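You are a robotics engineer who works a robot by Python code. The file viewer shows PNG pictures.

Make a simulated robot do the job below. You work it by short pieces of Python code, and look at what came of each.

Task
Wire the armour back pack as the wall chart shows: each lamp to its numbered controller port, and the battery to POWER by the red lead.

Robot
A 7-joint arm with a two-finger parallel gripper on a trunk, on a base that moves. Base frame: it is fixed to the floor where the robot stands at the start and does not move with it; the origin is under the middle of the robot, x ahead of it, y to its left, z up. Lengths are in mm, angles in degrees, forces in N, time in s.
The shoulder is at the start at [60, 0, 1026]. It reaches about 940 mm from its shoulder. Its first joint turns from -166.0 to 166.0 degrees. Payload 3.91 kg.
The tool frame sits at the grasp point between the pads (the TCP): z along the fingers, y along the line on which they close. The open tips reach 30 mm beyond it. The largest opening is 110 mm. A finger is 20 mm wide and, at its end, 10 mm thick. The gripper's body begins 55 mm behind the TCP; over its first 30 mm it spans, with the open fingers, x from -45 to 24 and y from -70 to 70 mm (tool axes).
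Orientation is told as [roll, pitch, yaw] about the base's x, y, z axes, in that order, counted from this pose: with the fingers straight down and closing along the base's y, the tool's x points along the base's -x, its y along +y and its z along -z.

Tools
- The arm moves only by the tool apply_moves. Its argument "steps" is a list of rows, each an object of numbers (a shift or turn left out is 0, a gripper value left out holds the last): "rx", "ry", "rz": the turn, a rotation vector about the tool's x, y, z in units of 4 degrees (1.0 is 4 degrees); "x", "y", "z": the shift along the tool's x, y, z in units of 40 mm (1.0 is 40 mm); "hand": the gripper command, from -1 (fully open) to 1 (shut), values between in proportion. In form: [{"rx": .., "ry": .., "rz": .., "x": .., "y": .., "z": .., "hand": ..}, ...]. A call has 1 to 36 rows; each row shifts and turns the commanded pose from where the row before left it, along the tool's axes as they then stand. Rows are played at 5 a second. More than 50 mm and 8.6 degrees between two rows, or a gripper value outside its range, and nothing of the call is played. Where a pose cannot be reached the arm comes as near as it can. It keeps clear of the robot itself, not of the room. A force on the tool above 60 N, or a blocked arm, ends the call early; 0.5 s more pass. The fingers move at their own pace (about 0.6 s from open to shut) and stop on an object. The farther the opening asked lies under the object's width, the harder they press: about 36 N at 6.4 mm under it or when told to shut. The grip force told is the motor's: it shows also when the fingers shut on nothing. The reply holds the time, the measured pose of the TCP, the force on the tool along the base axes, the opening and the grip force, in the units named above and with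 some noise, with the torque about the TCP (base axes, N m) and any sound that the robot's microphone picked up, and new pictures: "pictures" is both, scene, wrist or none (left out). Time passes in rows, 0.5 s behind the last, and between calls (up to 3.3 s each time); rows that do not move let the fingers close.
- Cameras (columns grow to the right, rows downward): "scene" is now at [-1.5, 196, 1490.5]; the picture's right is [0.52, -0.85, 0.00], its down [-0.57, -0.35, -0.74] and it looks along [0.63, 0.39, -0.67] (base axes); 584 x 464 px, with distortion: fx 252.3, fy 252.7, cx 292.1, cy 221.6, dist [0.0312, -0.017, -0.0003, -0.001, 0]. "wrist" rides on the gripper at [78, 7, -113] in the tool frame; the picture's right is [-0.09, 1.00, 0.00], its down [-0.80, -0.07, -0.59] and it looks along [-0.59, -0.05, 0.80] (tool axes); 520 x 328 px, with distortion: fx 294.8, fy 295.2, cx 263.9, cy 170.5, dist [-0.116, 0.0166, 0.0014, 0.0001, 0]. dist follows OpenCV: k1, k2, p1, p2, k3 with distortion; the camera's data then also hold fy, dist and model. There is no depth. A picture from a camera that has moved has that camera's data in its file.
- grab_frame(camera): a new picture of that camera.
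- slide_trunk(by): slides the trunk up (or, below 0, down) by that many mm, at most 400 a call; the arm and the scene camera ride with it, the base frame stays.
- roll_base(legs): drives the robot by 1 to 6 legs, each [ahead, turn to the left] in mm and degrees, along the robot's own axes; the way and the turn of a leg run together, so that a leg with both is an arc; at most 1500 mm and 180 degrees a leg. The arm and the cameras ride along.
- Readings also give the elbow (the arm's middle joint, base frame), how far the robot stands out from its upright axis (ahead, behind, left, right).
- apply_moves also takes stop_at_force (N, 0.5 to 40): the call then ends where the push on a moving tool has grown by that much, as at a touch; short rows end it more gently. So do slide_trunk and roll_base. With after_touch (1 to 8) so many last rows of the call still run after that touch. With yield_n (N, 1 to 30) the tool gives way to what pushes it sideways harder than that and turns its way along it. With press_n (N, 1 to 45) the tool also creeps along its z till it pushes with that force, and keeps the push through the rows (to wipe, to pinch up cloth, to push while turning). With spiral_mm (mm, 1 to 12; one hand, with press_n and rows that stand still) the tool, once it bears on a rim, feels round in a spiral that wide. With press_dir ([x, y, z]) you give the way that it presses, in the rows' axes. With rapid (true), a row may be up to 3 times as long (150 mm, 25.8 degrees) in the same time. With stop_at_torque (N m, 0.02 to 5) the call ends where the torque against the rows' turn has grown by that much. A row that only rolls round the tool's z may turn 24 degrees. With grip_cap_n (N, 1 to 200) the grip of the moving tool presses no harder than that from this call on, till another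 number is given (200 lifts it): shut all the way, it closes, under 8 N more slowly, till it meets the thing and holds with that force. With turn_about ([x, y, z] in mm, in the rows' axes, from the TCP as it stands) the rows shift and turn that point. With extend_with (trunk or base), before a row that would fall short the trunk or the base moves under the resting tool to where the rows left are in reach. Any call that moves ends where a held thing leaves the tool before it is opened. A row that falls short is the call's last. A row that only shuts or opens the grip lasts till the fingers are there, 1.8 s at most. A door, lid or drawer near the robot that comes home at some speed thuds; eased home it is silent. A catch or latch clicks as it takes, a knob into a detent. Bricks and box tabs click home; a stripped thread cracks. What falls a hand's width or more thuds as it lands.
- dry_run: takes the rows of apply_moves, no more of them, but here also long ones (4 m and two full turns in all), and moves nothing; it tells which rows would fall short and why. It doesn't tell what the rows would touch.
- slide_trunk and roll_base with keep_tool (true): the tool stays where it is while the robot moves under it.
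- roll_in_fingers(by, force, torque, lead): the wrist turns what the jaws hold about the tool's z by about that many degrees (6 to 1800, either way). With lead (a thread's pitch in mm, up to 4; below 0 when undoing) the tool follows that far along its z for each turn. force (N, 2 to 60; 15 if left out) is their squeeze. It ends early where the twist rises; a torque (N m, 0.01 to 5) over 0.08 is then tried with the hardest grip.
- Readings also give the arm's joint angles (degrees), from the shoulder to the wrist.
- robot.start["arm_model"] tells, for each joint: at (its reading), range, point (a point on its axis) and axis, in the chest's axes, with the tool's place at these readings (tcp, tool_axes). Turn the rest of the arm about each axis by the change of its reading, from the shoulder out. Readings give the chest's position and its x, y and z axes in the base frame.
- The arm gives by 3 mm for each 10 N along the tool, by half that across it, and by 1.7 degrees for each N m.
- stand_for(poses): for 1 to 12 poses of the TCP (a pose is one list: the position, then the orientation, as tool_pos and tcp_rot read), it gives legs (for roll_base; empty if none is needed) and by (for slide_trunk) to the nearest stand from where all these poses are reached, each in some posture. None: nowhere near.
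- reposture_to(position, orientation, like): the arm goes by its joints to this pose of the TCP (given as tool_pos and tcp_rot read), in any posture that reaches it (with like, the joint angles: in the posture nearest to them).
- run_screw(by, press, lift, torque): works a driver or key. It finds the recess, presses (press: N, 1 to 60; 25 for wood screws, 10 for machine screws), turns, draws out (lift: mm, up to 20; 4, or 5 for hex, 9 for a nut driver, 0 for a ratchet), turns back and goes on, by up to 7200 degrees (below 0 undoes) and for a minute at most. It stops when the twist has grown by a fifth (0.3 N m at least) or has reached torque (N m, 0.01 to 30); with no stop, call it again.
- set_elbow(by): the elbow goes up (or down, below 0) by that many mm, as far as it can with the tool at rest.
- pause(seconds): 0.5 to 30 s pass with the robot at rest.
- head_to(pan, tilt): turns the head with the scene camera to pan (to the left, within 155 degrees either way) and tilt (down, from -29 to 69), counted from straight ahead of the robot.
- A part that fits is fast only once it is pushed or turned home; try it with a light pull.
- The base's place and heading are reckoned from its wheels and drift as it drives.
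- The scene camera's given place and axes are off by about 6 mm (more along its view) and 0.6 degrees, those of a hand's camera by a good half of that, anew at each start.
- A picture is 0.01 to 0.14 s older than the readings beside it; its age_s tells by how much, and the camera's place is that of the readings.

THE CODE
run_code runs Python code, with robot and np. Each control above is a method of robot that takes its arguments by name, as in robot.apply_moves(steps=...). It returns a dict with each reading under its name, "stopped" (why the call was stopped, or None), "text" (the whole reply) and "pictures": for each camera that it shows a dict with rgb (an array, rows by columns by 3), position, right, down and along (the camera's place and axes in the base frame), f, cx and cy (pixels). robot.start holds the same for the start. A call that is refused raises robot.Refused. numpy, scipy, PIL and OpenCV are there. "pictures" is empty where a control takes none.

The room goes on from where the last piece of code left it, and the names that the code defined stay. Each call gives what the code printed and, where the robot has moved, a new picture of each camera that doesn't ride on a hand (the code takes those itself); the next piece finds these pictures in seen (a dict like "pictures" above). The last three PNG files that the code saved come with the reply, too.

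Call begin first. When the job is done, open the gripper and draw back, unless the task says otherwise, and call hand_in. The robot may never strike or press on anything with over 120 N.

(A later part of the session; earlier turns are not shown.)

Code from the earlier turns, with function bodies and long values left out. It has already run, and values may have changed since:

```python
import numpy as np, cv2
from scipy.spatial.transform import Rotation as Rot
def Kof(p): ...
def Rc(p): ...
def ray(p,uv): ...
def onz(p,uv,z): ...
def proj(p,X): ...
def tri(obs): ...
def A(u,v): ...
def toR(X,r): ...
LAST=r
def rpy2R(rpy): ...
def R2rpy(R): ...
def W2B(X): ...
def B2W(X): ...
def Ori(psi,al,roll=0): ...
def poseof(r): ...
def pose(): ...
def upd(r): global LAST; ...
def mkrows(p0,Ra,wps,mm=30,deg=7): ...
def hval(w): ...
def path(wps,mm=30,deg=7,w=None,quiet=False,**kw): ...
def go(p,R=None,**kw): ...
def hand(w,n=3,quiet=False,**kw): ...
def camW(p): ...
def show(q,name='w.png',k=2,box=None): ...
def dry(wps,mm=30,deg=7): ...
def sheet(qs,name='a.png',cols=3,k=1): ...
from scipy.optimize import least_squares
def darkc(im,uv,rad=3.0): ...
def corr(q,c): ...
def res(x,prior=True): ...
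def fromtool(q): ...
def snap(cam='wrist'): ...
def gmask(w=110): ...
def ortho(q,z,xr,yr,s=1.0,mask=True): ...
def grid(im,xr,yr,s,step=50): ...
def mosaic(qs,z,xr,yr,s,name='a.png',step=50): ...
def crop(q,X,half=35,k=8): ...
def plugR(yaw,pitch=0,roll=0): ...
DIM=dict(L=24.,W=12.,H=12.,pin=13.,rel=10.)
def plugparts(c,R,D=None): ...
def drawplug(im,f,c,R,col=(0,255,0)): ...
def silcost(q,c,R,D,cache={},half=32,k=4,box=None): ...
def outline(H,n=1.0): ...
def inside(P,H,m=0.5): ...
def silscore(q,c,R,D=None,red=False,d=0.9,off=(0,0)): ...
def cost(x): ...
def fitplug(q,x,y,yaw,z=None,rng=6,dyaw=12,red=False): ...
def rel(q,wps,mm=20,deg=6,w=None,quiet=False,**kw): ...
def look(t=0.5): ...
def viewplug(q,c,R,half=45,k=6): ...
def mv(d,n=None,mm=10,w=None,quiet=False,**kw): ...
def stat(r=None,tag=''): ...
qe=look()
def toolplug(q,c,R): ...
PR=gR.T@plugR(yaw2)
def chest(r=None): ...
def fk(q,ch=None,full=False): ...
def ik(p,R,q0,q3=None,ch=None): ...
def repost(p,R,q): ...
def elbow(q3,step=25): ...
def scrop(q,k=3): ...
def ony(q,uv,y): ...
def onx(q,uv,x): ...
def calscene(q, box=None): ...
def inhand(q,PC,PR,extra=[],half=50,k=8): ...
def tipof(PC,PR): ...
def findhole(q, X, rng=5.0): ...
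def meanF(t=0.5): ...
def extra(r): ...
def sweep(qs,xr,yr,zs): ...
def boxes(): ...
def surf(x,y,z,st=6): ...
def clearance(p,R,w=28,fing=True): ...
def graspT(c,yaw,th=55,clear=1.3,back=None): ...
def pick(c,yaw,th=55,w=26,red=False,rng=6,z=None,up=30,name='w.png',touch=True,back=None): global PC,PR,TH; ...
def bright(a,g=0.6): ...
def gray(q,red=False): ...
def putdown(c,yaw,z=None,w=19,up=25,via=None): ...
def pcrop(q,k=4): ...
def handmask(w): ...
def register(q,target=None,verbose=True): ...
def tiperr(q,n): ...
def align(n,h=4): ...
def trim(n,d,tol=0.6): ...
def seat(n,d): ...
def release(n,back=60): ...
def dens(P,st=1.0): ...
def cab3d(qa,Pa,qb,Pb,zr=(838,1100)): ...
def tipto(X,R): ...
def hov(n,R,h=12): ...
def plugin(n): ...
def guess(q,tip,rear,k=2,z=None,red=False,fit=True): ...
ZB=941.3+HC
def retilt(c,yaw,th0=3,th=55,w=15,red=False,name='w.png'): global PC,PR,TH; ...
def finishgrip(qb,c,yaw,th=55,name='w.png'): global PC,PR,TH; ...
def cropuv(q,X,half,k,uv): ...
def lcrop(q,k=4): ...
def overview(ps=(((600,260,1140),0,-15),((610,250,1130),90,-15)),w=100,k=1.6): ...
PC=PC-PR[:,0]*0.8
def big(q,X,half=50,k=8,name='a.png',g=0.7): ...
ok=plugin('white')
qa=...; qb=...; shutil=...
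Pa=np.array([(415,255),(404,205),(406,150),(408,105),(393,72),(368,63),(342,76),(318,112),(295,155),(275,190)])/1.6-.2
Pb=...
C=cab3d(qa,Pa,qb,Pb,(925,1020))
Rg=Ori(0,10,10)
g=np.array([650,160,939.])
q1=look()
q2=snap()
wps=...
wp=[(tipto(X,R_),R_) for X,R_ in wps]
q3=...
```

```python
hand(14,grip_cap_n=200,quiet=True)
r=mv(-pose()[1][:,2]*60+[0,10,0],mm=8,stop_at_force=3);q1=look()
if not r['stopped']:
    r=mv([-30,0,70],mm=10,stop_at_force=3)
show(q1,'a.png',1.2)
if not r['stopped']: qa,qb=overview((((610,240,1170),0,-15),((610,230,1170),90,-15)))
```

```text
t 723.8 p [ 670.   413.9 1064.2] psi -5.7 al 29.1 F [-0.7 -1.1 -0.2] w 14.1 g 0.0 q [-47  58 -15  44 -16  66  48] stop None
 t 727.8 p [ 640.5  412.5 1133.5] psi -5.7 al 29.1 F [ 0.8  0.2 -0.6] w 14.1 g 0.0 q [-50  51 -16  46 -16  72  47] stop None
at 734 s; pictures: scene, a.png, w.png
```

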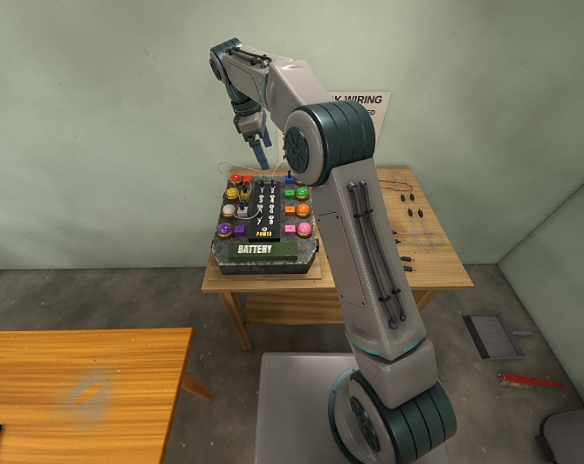

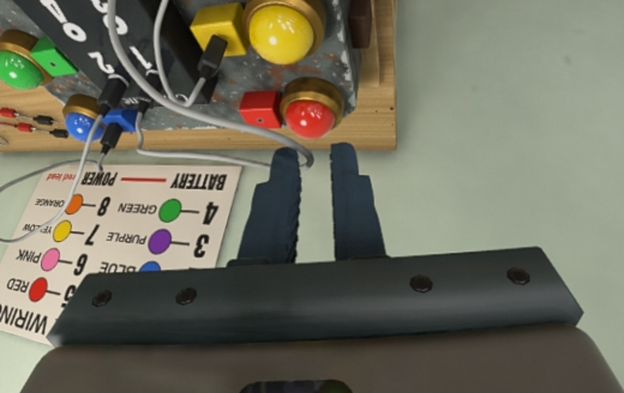

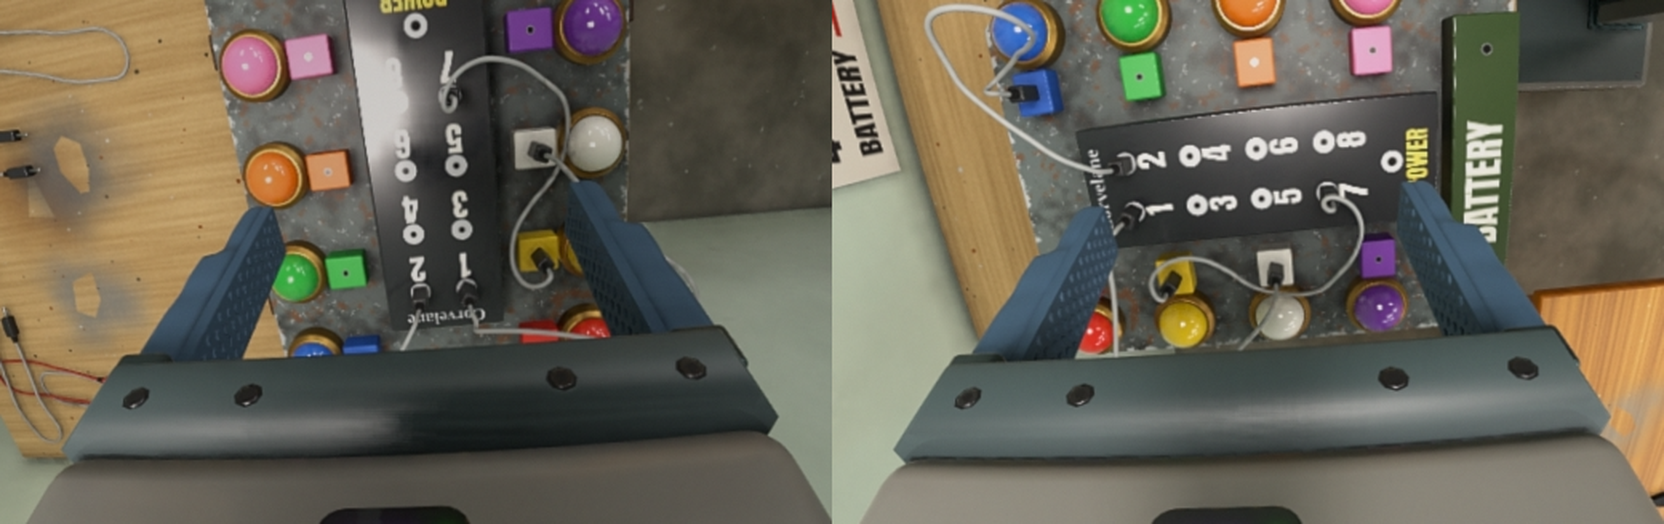

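```python
gp,gR=graspT((587,-198,843.3),90,55);print(ik(gp,gR,[40,50,10,90,60,60,60],10))
wp=[((620,50,1150),Ori(30,0)),((600,-120,1100),Ori(-40,-10)),((587,-215,980),Ori(-90,-45))]
print(dry(wp))
r=path(wp,mm=25,w=40)
print(B2W(LAST['elbow']))
q=look();c,yaw,sc=fitplug(q,587,-198,90,rng=9);print(c,yaw,sc);show(q,'a.png',1.5)
```

```text
(array([41.31, 70.13, 10.  , 62.6 , 33.05, 85.34, 40.67]), np.float64(0.00011642316366797108))
every row is in reach
 t 740.1 p [ 585.3 -213.7  980.5] psi -90.2 al -45.1 F [-0.3  1.   0.1] w 40.0 g 0.1 q [ 26  54 -14  72  45  90  38] stop None
[ 350.49 -154.58 1289.8 ]
[ 586.81 -198.33  843.3 ] 88.29176107500578 25.016834077520066
at 741 s; pictures: scene, a.png
```

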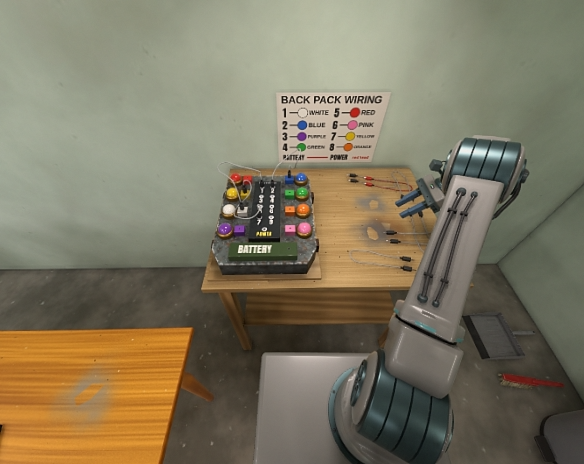

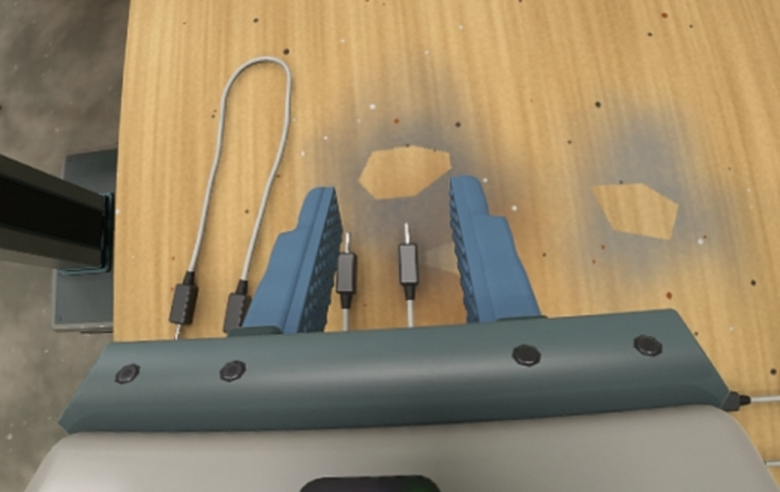

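```python
qd=pick(c,yaw,th=55,w=24)
shutil.copy('w.png','b.png')
Ri=Ori(-25,35);tgt=hov('p3',Ri);print(clearance(hov('p3',Ri,-15),Ri,18))
wp=[((590,-200,980),Ori(-90,-45)),((590,-110,1070),Ori(-80,-5)),((590,0,1110),Ori(-60,25)),((595,140,1110),Ori(-40,35)),((610,250,1075),Ri)]
r=path(wp,mm=15);s1=snap('scene')
r=path([(tgt+[0,0,30],Ri),(tgt,Ri)],mm=12,stop_at_force=4)
w2=look();show(w2,'w.png',1.6)
```

```text
clear {'body': 39.2, 'side': 22.0, 'flange': 51.9, 'wrist': 71.2, 'cam': 135.6, 'fing': 99.0}
fit [ 586.38 -195.85  843.3 ] 88.6 30
fit [ 587.99 -197.17  843.3 ] 88.8 31
touch True [-2.87 -1.59  0.35]
 t 748.5 p [ 583.5 -220.9  865.9] psi -91.5 al -55.0 F [ 0.1 -0.   0. ] w 10.6 g 35.5 q [ 31  69 -11  65  51  91  32] stop None
    ['mean force: [0.07, 0.06, 0.01]']
{'body': 30.7, 'side': 73.3, 'flange': 58.8, 'wrist': 109.6, 'cam': 49.0, 'fing': 3.5}
 t 759.2 p [ 609.2  248.6 1074. ] psi -24.9 al 34.8 F [-0.3 -0.3 -0.5] w 10.6 g 36.0 q [-54  32 -28  94 -23  40  73] stop None
 t 763.1 p [ 645.8  272.1 1007.1] psi -24.9 al 35.2 F [-0.2  0.1  0.4] w 10.6 g 36.1 q [-51  43 -26  87 -21  36  75] stop None
at 764 s; pictures: scene, b.png, w.png
```

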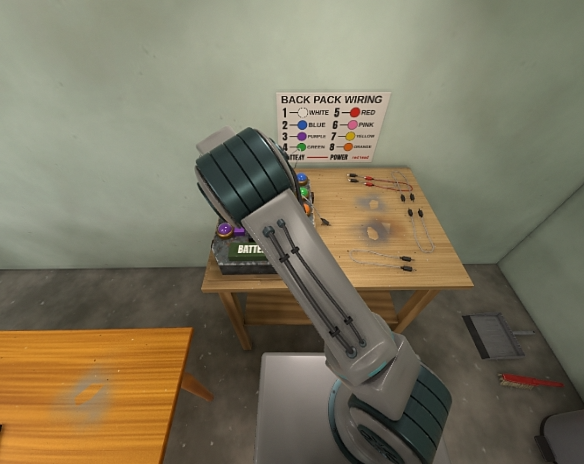

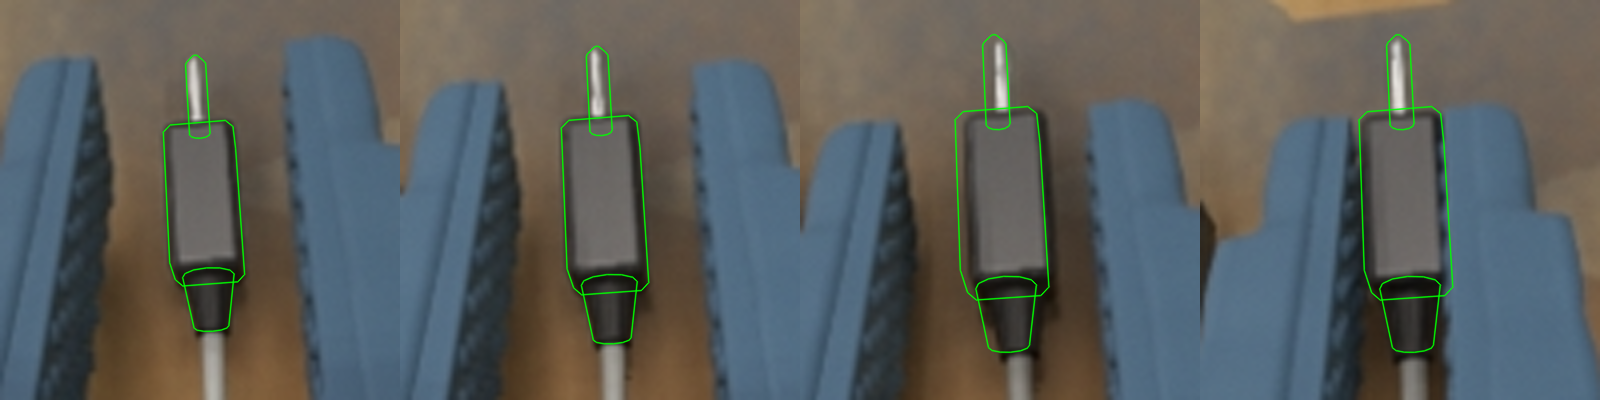

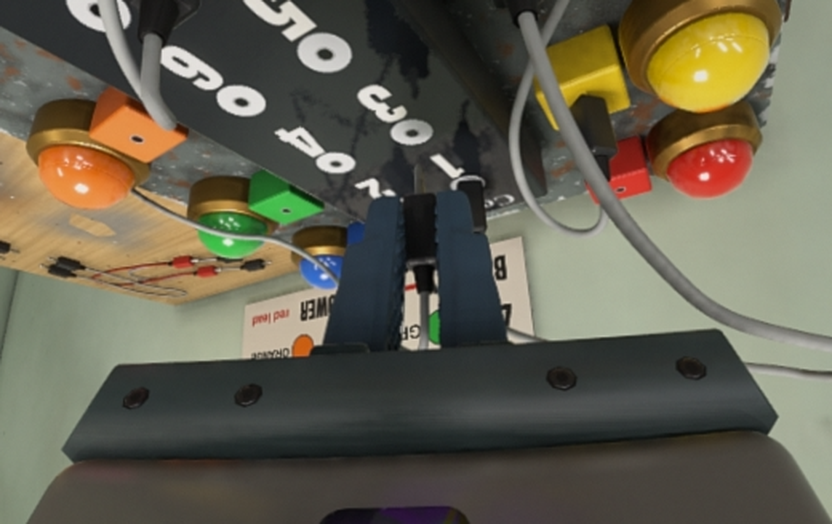

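```python
PC=PC-PR[:,0]*0.4
ok=plugin('p3');print(ok)
if ok:
    release('p3');stat()
    r=path([((600,240,1150),Ori(0,20)),((610,60,1140),Ori(60,0)),((630,0,1030),Ori(80,0))],w=40,mm=20);qa=look();show(qa,'a.png',2)
```

```text
reg [-1.36  1.14 -0.95  0.01 -0.04 -0.06] {'green': 0.3, 'orange': 0.2, 'p3': 0.3, 'p4': 0.2, 'p5': 0.2, 'p6': 0.3, 'red': 0.3}
err [ -1.11  -1.39 -13.65]
reg [-1.37  0.77 -0.41  0.11 -0.22 -0.08] {'green': 0.2, 'orange': 0.3, 'p3': 0.1, 'p4': 0.2, 'p5': 0.2, 'p6': 0.3, 'p8': 4.0, 'red': 5.7}
err [ 0.29 -1.08 -3.23]
trim [ 0.34  0.6  -3.17]
 t 769.1 p [645.1 269.3 991.1] psi -24.9 al 35.3 F [ 0.7 -0.7  0.8] w 10.6 g 36.0 q [-52  45 -27  88 -21  34  76] stop stopped in row 6: the force on the tool changed by as much as was asked; the commanded pose now lies on the row's line, as far along as the tool got
first True [ 1.11 -0.29  0.49] depth 3.1
8 ['heard: snap'] [0.06 0.4  8.94]
[(3.6, 4.0), (5.9, 2.5), (9.8, 2.7), (8.8, 4.3), (10.8, 6.5), (11.1, 8.6), (12.1, 10.9), (12.3, 11.1), (15.4, 8.9), (17.0, 9.3), (17.1, 11.6), (17.1, 13.3), (17.3, 16.8)] [-0.02  0.58 16.83]
pull [-0.43  2.61 -2.73] depth 16.8
True
 t 791.4 p [ 614.8  284.1 1077.1] psi -24.8 al 35.1 F [-0.8 -0.1  0. ] w 17.5 g 0.1 q [-56  36 -28  88 -21  43  73] stop None
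 t 796.2 p [ 630.6   -0.4 1028.6] psi 80.0 al -0.1 F [0.3 0.7 0.1] w 39.5 g 0.0 q [  4  36   6  86  -4  59 -77] stop None
at 797 s; pictures: scene, w.png, a.png
```

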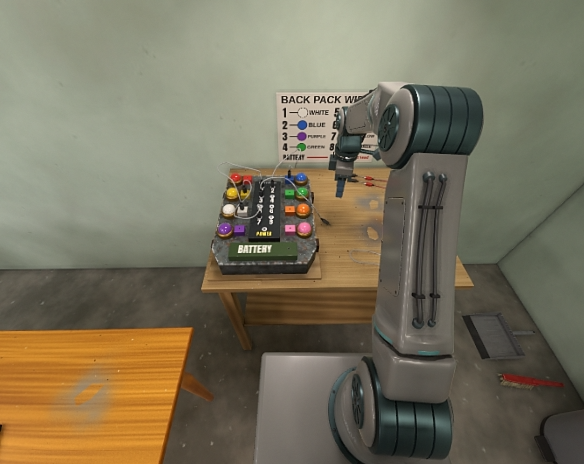

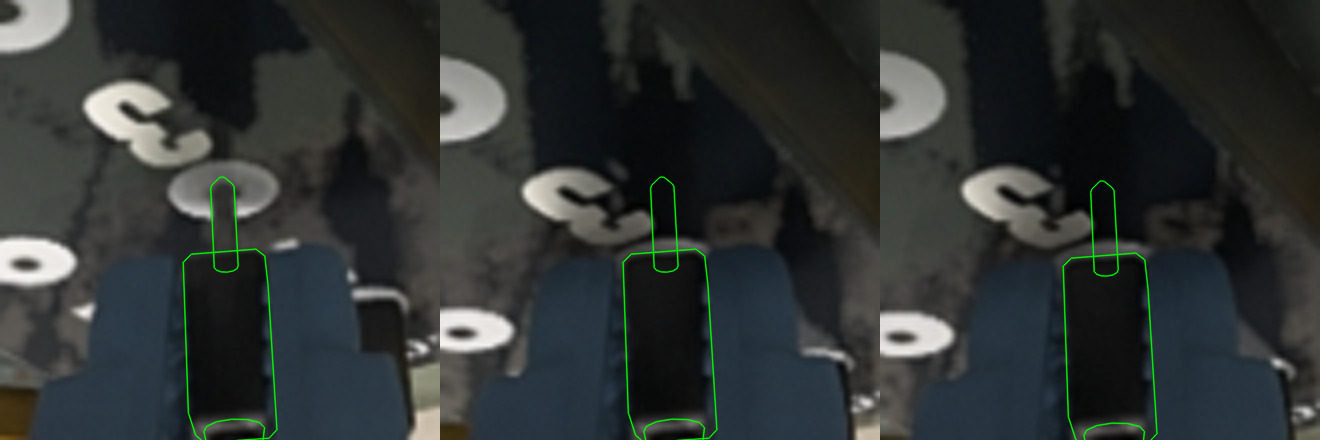

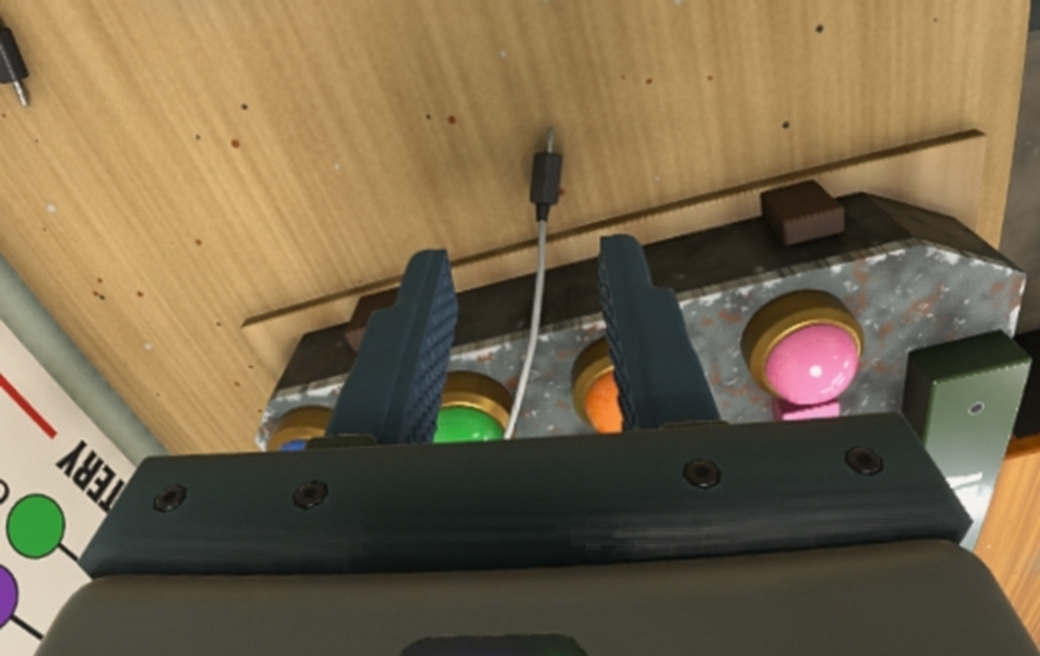

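```python
def tobattery(c,yaw,TH_=-10,red=False):
    gp,gR=graspT(c,yaw,TH_);go(gp+[0,0,120],gR,quiet=True)
    qd=pick(c,yaw,th=TH_,w=24,red=red)
    R_=pose()[1]
    r=mv([0,0,90],mm=12,stop_at_force=4,quiet=True);assert not r['stopped']
    r=path([((590,70,1040),R_),((500,170,1040),Ori(75,-TH_)),((490,215,1010),Ori(85,-TH_))],mm=15,stop_at_force=4,quiet=True);assert not r['stopped']
    putdown((452,208),-130,z=ZB,w=15,up=0)
    return look()
c,yaw=guess(qa,(551,128),(542,221))
qa=tobattery(c,yaw);show(qa,'a.png',2)
```

```text
len 51.2 [630.49  36.54 843.3 ] -109.7
[631.37  34.31 843.3 ] -106.9 34
clear {'body': 25.4, 'side': 23.5, 'flange': 45.6, 'wrist': 84.8, 'cam': 115.6, 'fing': 16.8}
fit [629.24  37.2  843.3 ] -112.9 20
fit [629.74  39.12 843.3 ] -114.7 14
touch True [-0.62 -3.22  1.16]
 t 805.9 p [627.8  31.4 872.3] psi 67.2 al 10.2 F [0.9 0.  0.1] w 14.8 g 35.9 q [  6  48   8  94   6  35 -72] stop None
    ['mean force: [0.03, 0.32, -0.06]']
 t 826.9 p [449.2 202.8 974.1] psi 50.3 al 9.8 F [0.3 1.  0.6] w 14.8 g 36.3 q [-20  21   7 123   3  27 -27] stop stopped in row 11: the force on the tool changed by as much as was asked; the commanded pose now lies on the row's line, as far along as the tool got
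down True [ 0.76 -0.51  0.36]
at 829 s; pictures: scene, w.png, a.png
```

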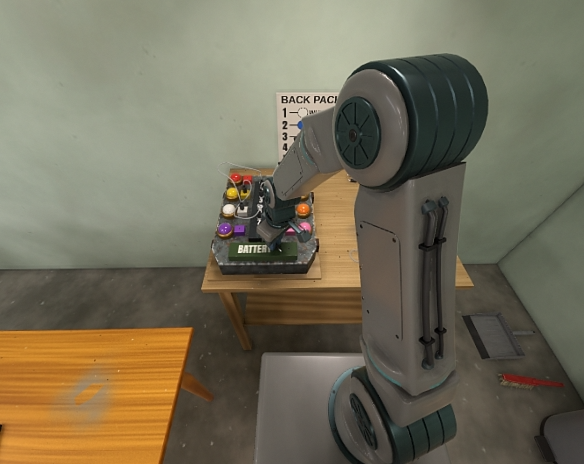

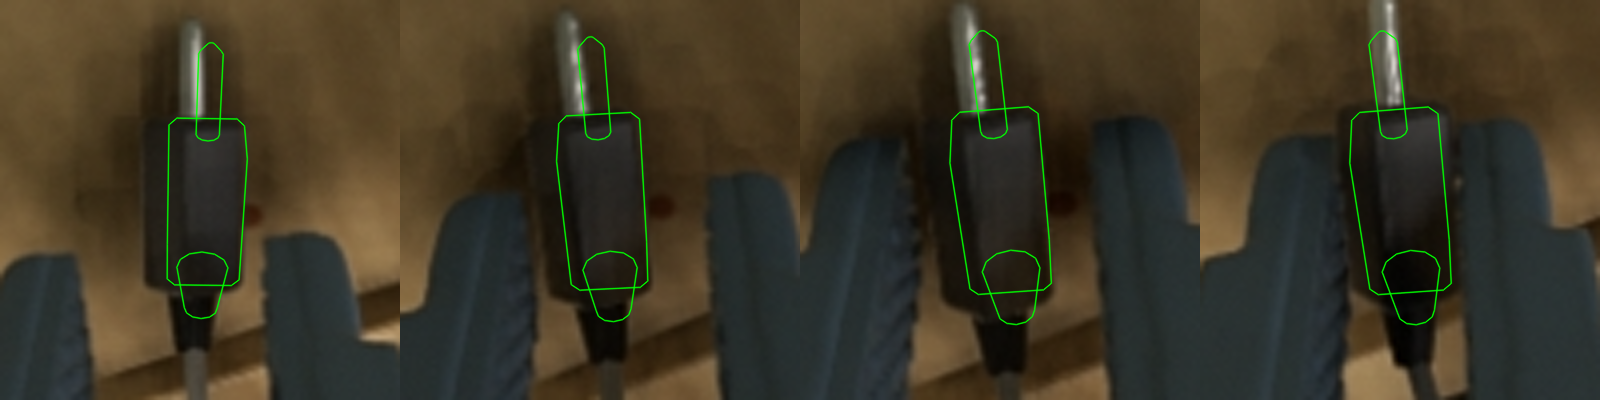

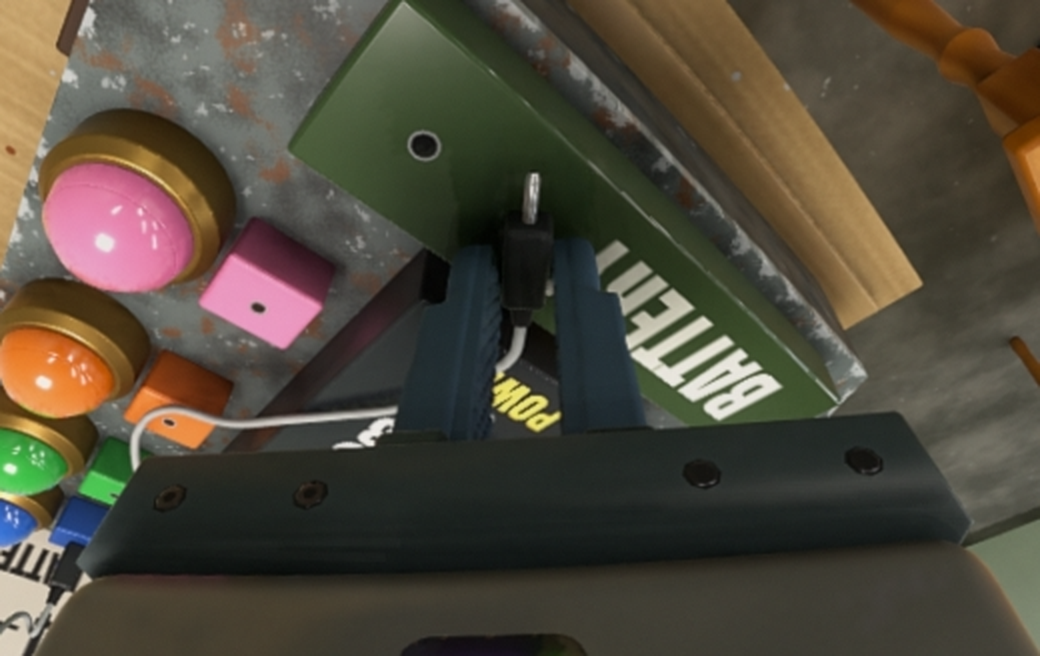

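```python
print(LAST['gripper_width'])
c,yaw=guess(qa,(534,174),(520,326),k=2,z=ZB,fit=False)
qb,c2,yaw2=retilt(c,-134,th0=-10,w=16)
big(qb,c2)
```

```text
14.8
len 51.1 [451.96 205.76 946.9 ] -139.2
{'body': 15.4, 'side': 6.6, 'flange': 12.9, 'wrist': 40.3, 'cam': 107.1, 'fing': 1.8}
fit [453.6  205.55 946.9 ] -147.1 18
at 836 s; pictures: scene, w.png, a.png
```

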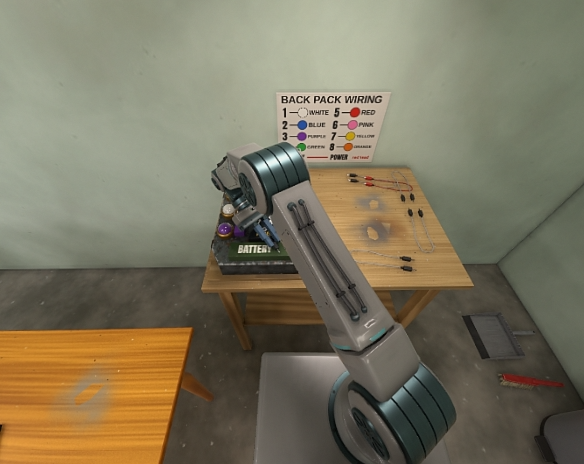

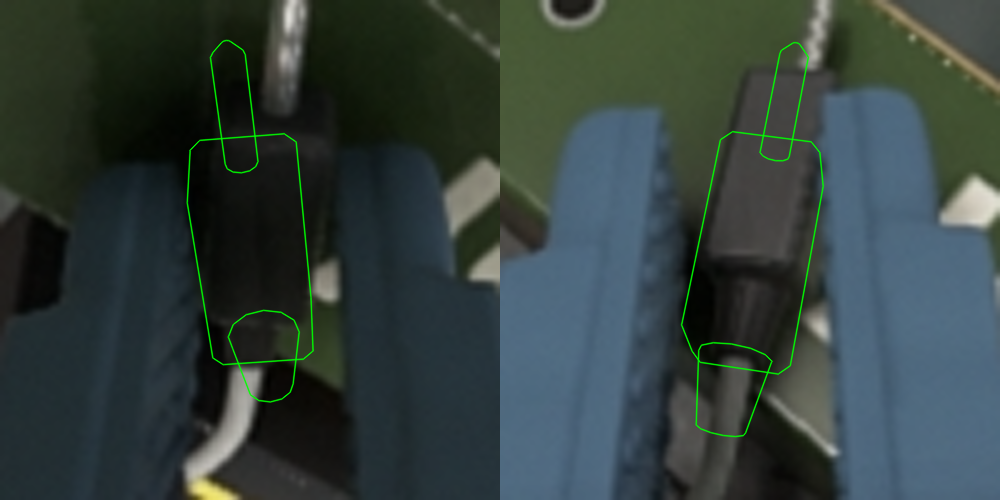

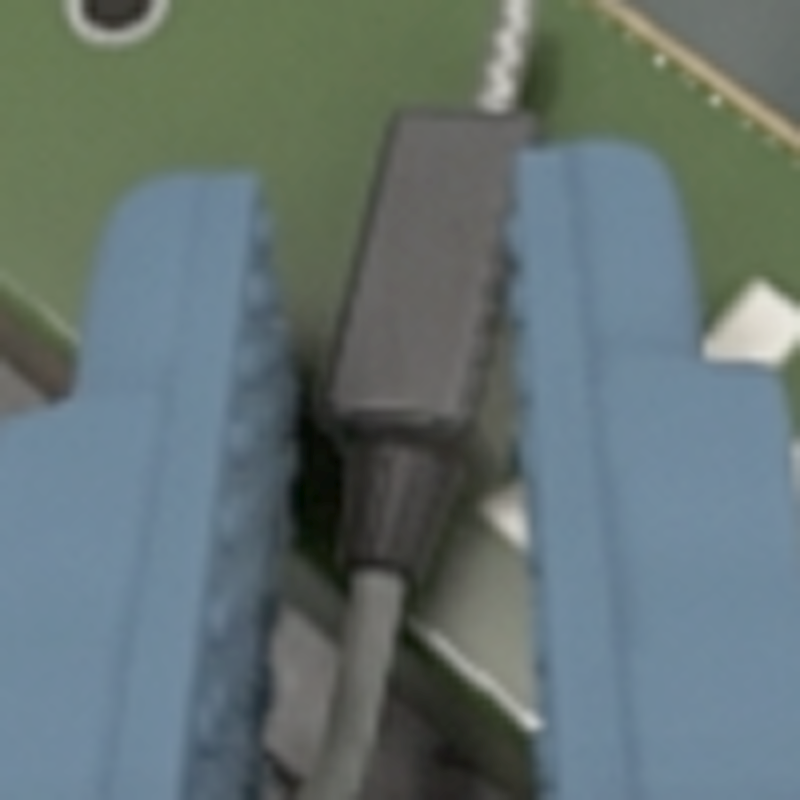

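```python
t_=cropuv(qb,c2,50,8,(498,112));r_=cropuv(qb,c2,50,8,(378,570))
a=onz(qb,t_,ZB+.5);b=onz(qb,r_,ZB+1);d=a-b;print(np.linalg.norm(d),np.degrees(np.arctan2(d[1],d[0])))
c5=b+d/np.linalg.norm(d)*21.2;c5[2]=ZB;print(c5)
qd=finishgrip(qb,c5,-134)
def ruler(qs,name='a.png'):
    ims=[]
    for q in qs:
        a=bright(cv2.resize(q['rgb'][90:195,240:290],None,fx=8,fy=8,interpolation=cv2.INTER_CUBIC))
        for v in range(100,195,10): cv2.line(a,(0,int((v-90+.5)*8)),(25,int((v-90+.5)*8)),(255,0,0),1);cv2.putText(a,str(v),(28,int((v-90+.5)*8)+4),0,.4,(255,0,0))
        ims.append(a)
    sheet(ims,name,cols=len(ims))
QREF=qe
ruler([QREF,qd])
```

```text
36.9655023305676 -150.49855194484556
[445.89 202.42 946.9 ]
d [-5.1  -0.99 -3.49]
touch True [ 1.5   0.87 -2.65]
 t 840.2 p [462.4 218.1 967.4] psi 46.0 al -54.7 F [-0.3 -0.   1.2] w 11.0 g 35.7 q [-34  54  -2  76 -10 103 -11] stop None
    ['mean force: [0.02, 0.33, 0.24]']
at 842 s; pictures: scene, w.png, a.png
```

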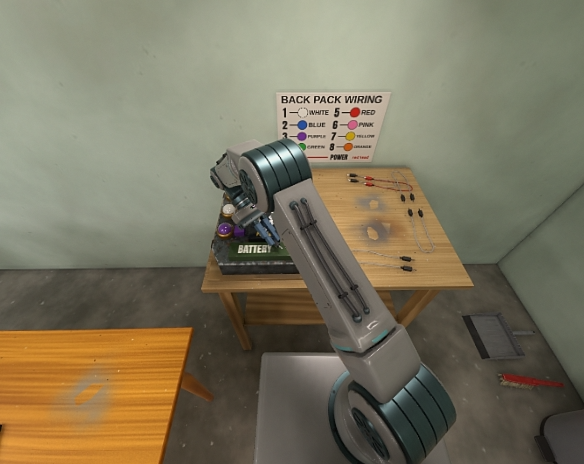

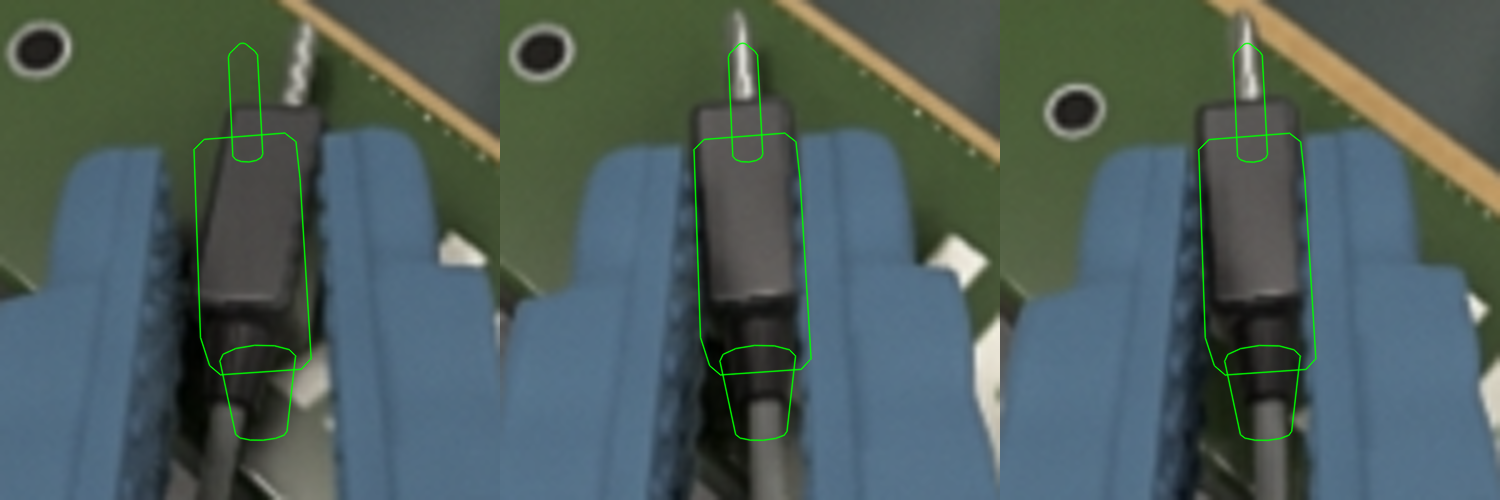

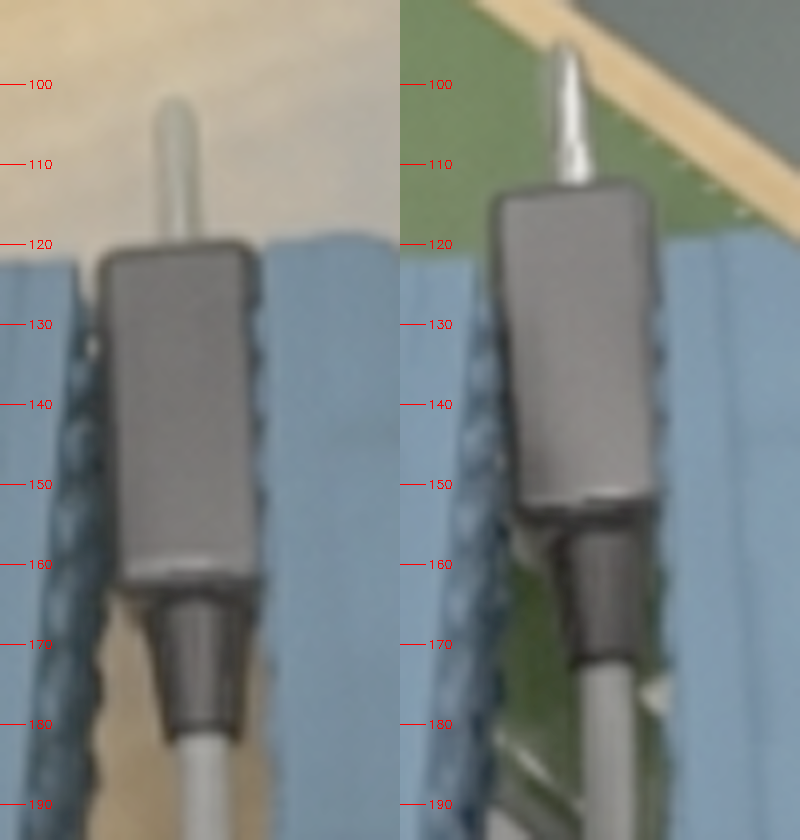

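```python
def feat(q,PC_,PR_):
    c,R=toolplug(q,PC_,PR_)
    return proj(q,[c+R@np.array(a) for a in[(DIM['L']/2+DIM['pin'],0,0),(DIM['L']/2-.4,0,5.4),(-DIM['L']/2-DIM['rel'],0,2.5)]])[:,1]
gp,gR=graspT((0,0,0),0,55);PC0=gR.T@(-gp);PC0[1]=.3;PR0=gR.T.copy()
f0=feat(qd,PC0,PR0);print(f0)
def fithand(q,obs,ref=(101.3,119.8,181.0)):
    def m(x):
        R=PR0@Rot.from_euler('y',x[1],degrees=True).as_matrix();return PC0+PR0[:,0]*x[0]+PR0[:,2]*x[2],R
    f=least_squares(lambda x:np.r_[((feat(q,*m(x))-f0)-(np.array(obs)-ref))/0.35,x[1]/4,x[2]/0.7],[0,0,0]);print('hand',f.x,f.fun);return m(f.x)
PC,PR=fithand(qd,(94.4,112.7,172.3))
PR=PR0.copy()
Ri=Ori(60,35);tgt=hov('purple',Ri);print(clearance(hov('purple',Ri,-15),Ri,18))
wp=[((460,215,1050),Ori(50,-40)),((440,260,1090),Ori(55,0)),((430,340,1075),Ri),((470,340,1045),Ri),(tgt+[0,0,20],Ri),(tgt,Ri)]
print(dry(wp))
r=path(wp,mm=15,stop_at_force=4)
w2=look();show(w2,'a.png',1.6)
```

```text
[101.64 119.74 177.75]
hand [ 4.9 -0.  -0.2] [ 0.41 -0.91  0.47 -0.   -0.29]
{'body': 40.1, 'side': 62.1, 'flange': 88.4, 'wrist': 120.8, 'cam': 58.2, 'fing': 8.3}
every row is in reach
 t 856.1 p [513.  299.7 999.5] psi 60.0 al 35.0 F [-0.1  0.   0.4] w 11.0 g 36.0 q [ -2  29  31 117  31  10 -64] stop None
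at 857 s; pictures: scene, a.png
```

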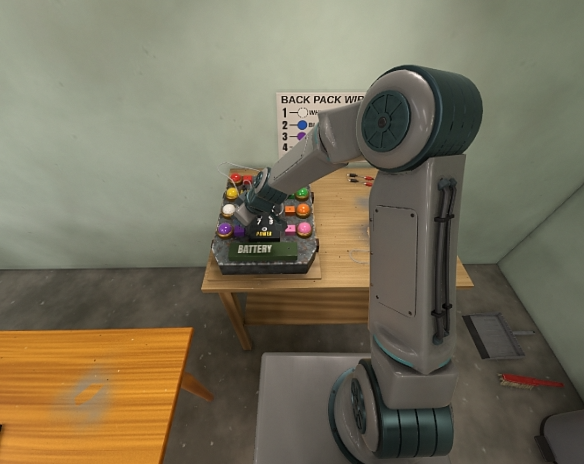

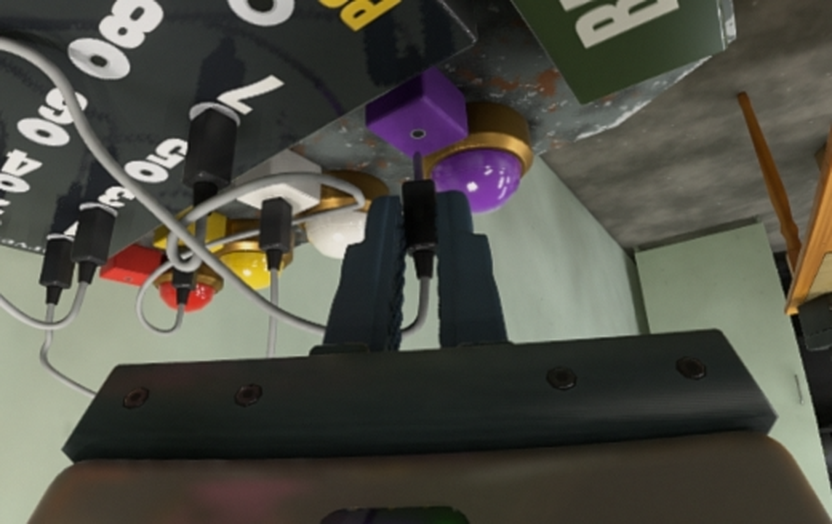

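```python
ok=plugin('purple');print(ok)
if ok:
    shutil.copy('w.png','a.png')
    release('purple');stat()
    qa,qb=overview((((580,220,1160),90,-15),((570,230,1160),0,-15)))
```

```text
reg [-1.35 -0.35 -1.28 -0.02  0.09 -0.17] {'p5': 0.2, 'p6': 0.3, 'p8': 0.4, 'purple': 0.0}
err [-0.34  0.35 -8.58]
reg [-1.25 -0.78 -1.07  0.04  0.08 -0.12] {'p5': 0.1, 'p6': 0.1, 'p8': 0.1, 'purple': 0.0}
err [-0.28 -1.1  -5.03]
trim [ 0.28 -0.16 -4.67]
 t 862.3 p [511.2 300.7 990.7] psi 60.0 al 35.0 F [0.  0.  1.4] w 11.0 g 36.1 q [ -1  30  32 117  31   8 -64] stop stopped in row 7: the force on the tool changed by as much as was asked; the commanded pose now lies on the row's line, as far along as the tool got
first True [-0.16 -0.75  1.22] depth 0.7
on surface? [(np.float64(1.1), np.float64(4.0)), (np.float64(3.3), np.float64(9.4))] [-0.77 -0.54  9.4 ]
False
at 865 s; pictures: scene, w.png
```

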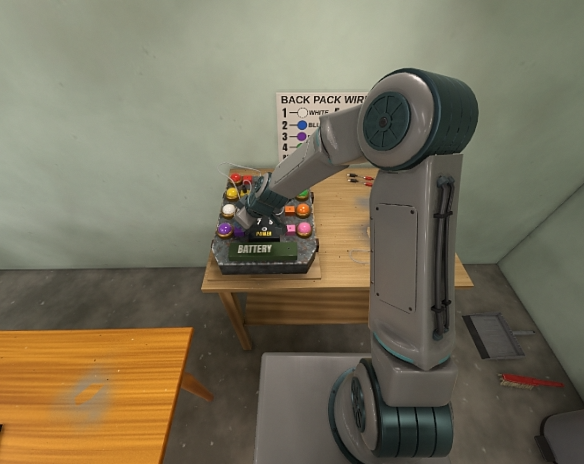

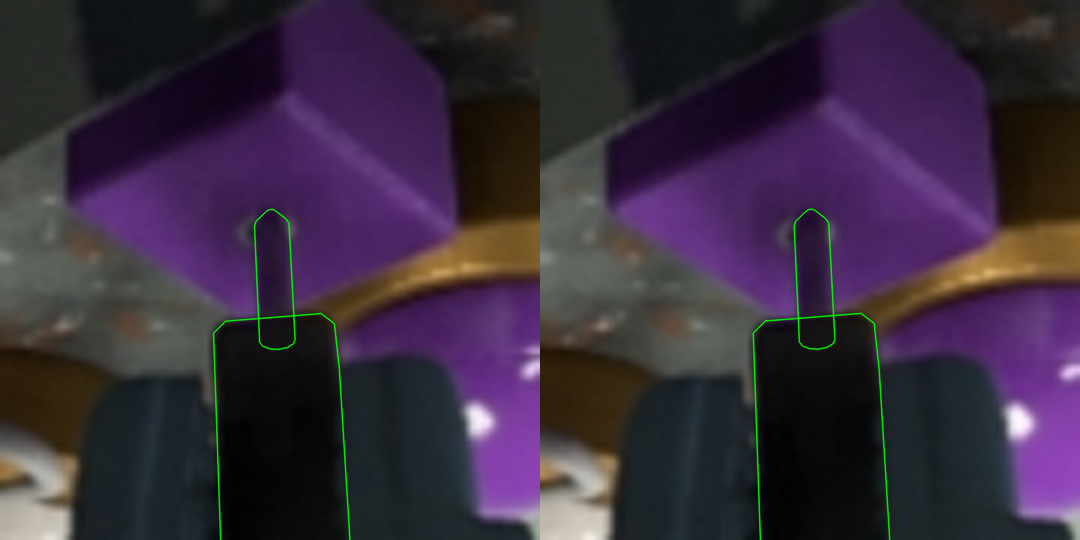

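```python
r=mv([0,0,8],mm=3,quiet=True);q=register(look(),'purple');d=tiperr(q,'purple');print(d)
# the tip lies nearer the camera than modelled: slide the model along its line of sight
los=tipof(PC,PR)-q['T'][1].T@(q['position']-q['T'][0]);los/=np.linalg.norm(los)
PC=PC-los*2.8
d=tiperr(q,'purple');print(d)
d=trim('purple',d,0.5);ok=seat('purple',d);print(ok)
if ok:
    shutil.copy('w.png','a.png')
    release('purple');stat()
    qa,qb=overview((((580,220,1160),90,-15),((570,230,1160),0,-15)))
```

```text
reg [-1.45 -0.88 -1.1   0.06  0.04 -0.11] {'P': 4.6, 'p5': 0.0, 'p6': 0.1, 'p8': 0.2, 'purple': 0.1}
[ 0.82  0.25 -2.38]
[ 2.11  2.2  -3.92]
trim [ 0.4   0.21 -3.43]
first False [0.22 1.22 1.13] depth 4.2
7 ['heard: snap'] [-0.77 -0.18 10.02]
[(4.5, 3.1), (5.6, 3.3), (7.5, 4.0), (8.2, 7.4), (10.1, 9.7), (11.1, 12.3), (12.4, 9.2), (14.0, 10.0), (14.1, 11.4), (14.2, 15.6), (14.3, 17.1)] [ 0.24  0.19 17.14]
pull [ 2.35  0.27 -5.13] depth 13.8
True
 t 887.6 p [ 493.6  273.7 1075.8] psi 60.0 al 34.9 F [-0.1 -0.8 -0.2] w 17.8 g 0.2 q [  4  17  33 118  29  20 -59] stop None
at 894 s; pictures: scene, a.png, w.png
```

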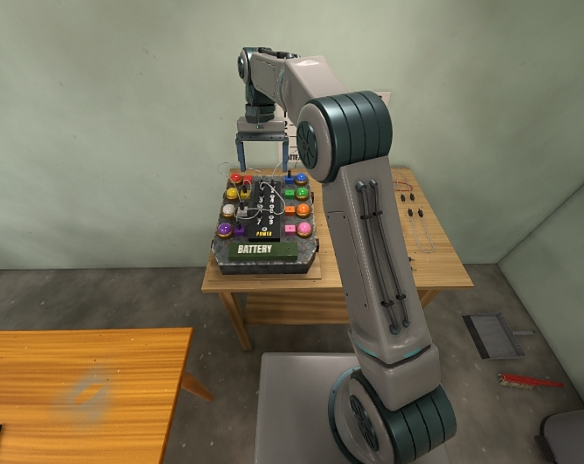

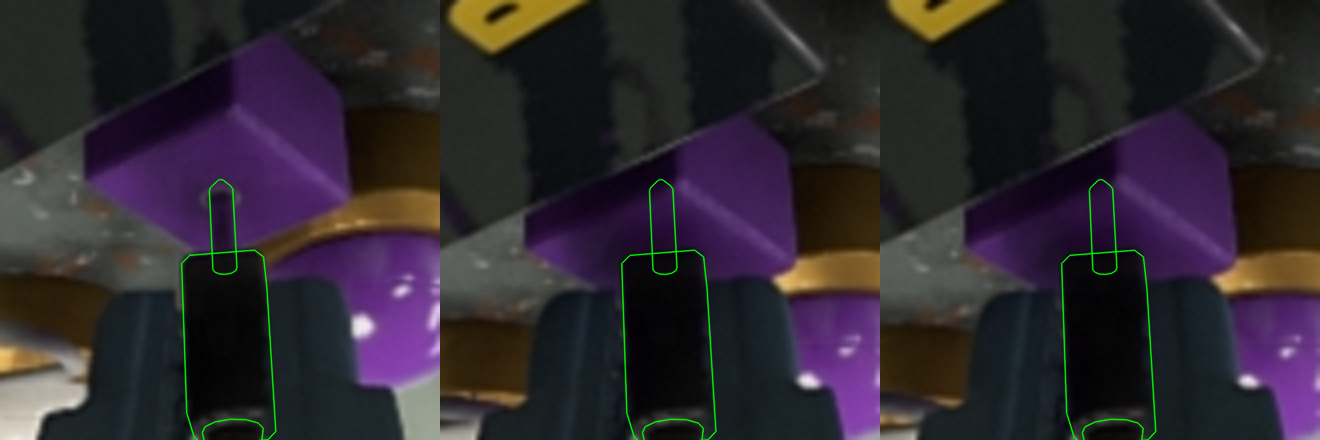

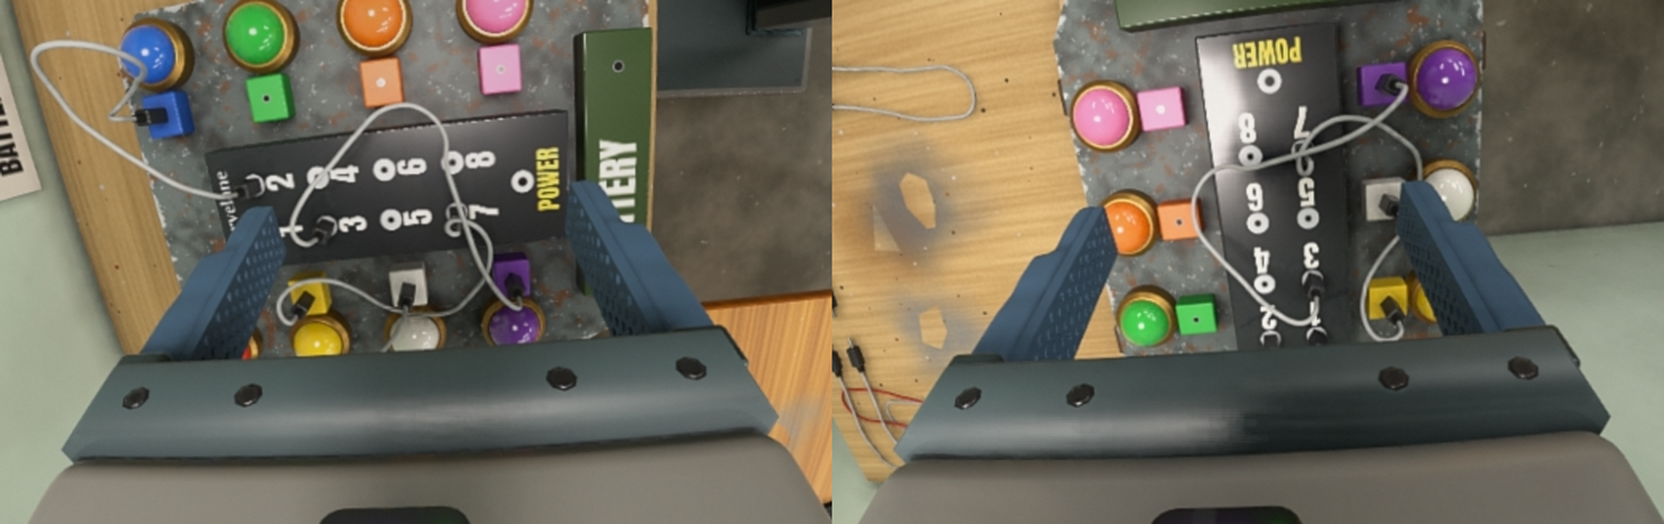

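```python
Pa=np.array([(488,270),(460,205),(449,160),(438,118),(410,105),(385,112),(355,138),(322,178),(298,215)])/1.6-.2
Pb=(np.array([(1400,102),(1375,122),(1335,145),(1290,158),(1245,165),(1215,172),(1199,188),(1196,212),(1205,238),(1225,265),(1255,295),(1285,318),(1305,323)])-[832,0])/1.6-.2
C=cab3d(qa,Pa,qb,Pb,(935,1030));print(C)
Rg=Ori(0,5,10)
for g in ((600,187,950),(603,185,945)): print(clearance(tipto(g,Rg),Rg,18))
```

```text
[[ 549.16  274.82 1029.5     0.98]
 [ 562.09  243.99  989.      0.09]
 [ 566.95  217.05  970.      0.1 ]
 [ 572.27  190.88  935.      4.04]
 [ 591.69  180.04  935.      0.17]
 [ 607.87  182.68  957.      0.11]
 [ 626.72  196.47  979.      0.05]
 [ 648.43  218.09  994.      0.12]
 [ 665.74  238.98 1001.5     0.07]]
{'body': 64.2, 'side': 77.7, 'flange': 112.2, 'wrist': 163.2, 'cam': 118.5, 'fing': 5.7}
{'body': 59.8, 'side': 72.5, 'flange': 108.5, 'wrist': 158.2, 'cam': 113.1, 'fing': 0.7}
at 894 s; pictures: none, as the robot has not moved
```

```python
def flip(g,Rg,wps,w=16):
    g=np.array(g,float);print(clearance(tipto(g,Rg),Rg,w))
    wp=[(tipto(X,R_),R_) for X,R_ in wps]
    go(tipto(g-Rg[:,2]*80,Rg),Rg,w=w,quiet=True)
    r=go(tipto(g,Rg),Rg,mm=5,stop_at_force=3,quiet=True);q1=look()
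    r=hand(0,n=6,grip_cap_n=8);q2=snap();ims=[q1,q2]
    if LAST['gripper_width']>1.2:
        r=path(wp,mm=10,deg=5,stop_at_force=3.5);ims.append(look())
    sheet(ims,'w.png',cols=3)
flip((597,181,946),Ori(0,5,8),[((597,185,990),Ori(0,5,8)),((598,205,1035),Ori(-5,8,10)),((595,280,1090),Ori(-15,10,0)),((612,355,1065),Ori(-20,12,-10)),((626,392,1005),Ori(-20,12,-18)),((628,396,985),Ori(-20,12,-18))])
```

```text
{'body': 59.1, 'side': 74.7, 'flange': 108.9, 'wrist': 159.1, 'cam': 115.8, 'fing': 2.2}
 t 901.8 p [594.7 180.1 975.1] psi 1.1 al 4.9 F [-0.1  0.8 -0.6] w 3.0 g 7.5 q [-15  36   2  96   7  42  11] stop None
    ['mean force: [-0.26, -0.02, -0.01]']
 t 910.0 p [ 590.9  275.2 1114.6] psi -14.3 al 9.8 F [ 1.1 -1.  -2.6] w 3.0 g 7.5 q [-34  31  -6  79  -3  62  44] stop stopped in row 20: the force on the tool changed by as much as was asked; the commanded pose now lies on the row's line, as far along as the tool got
at 910 s; pictures: scene, w.png
```

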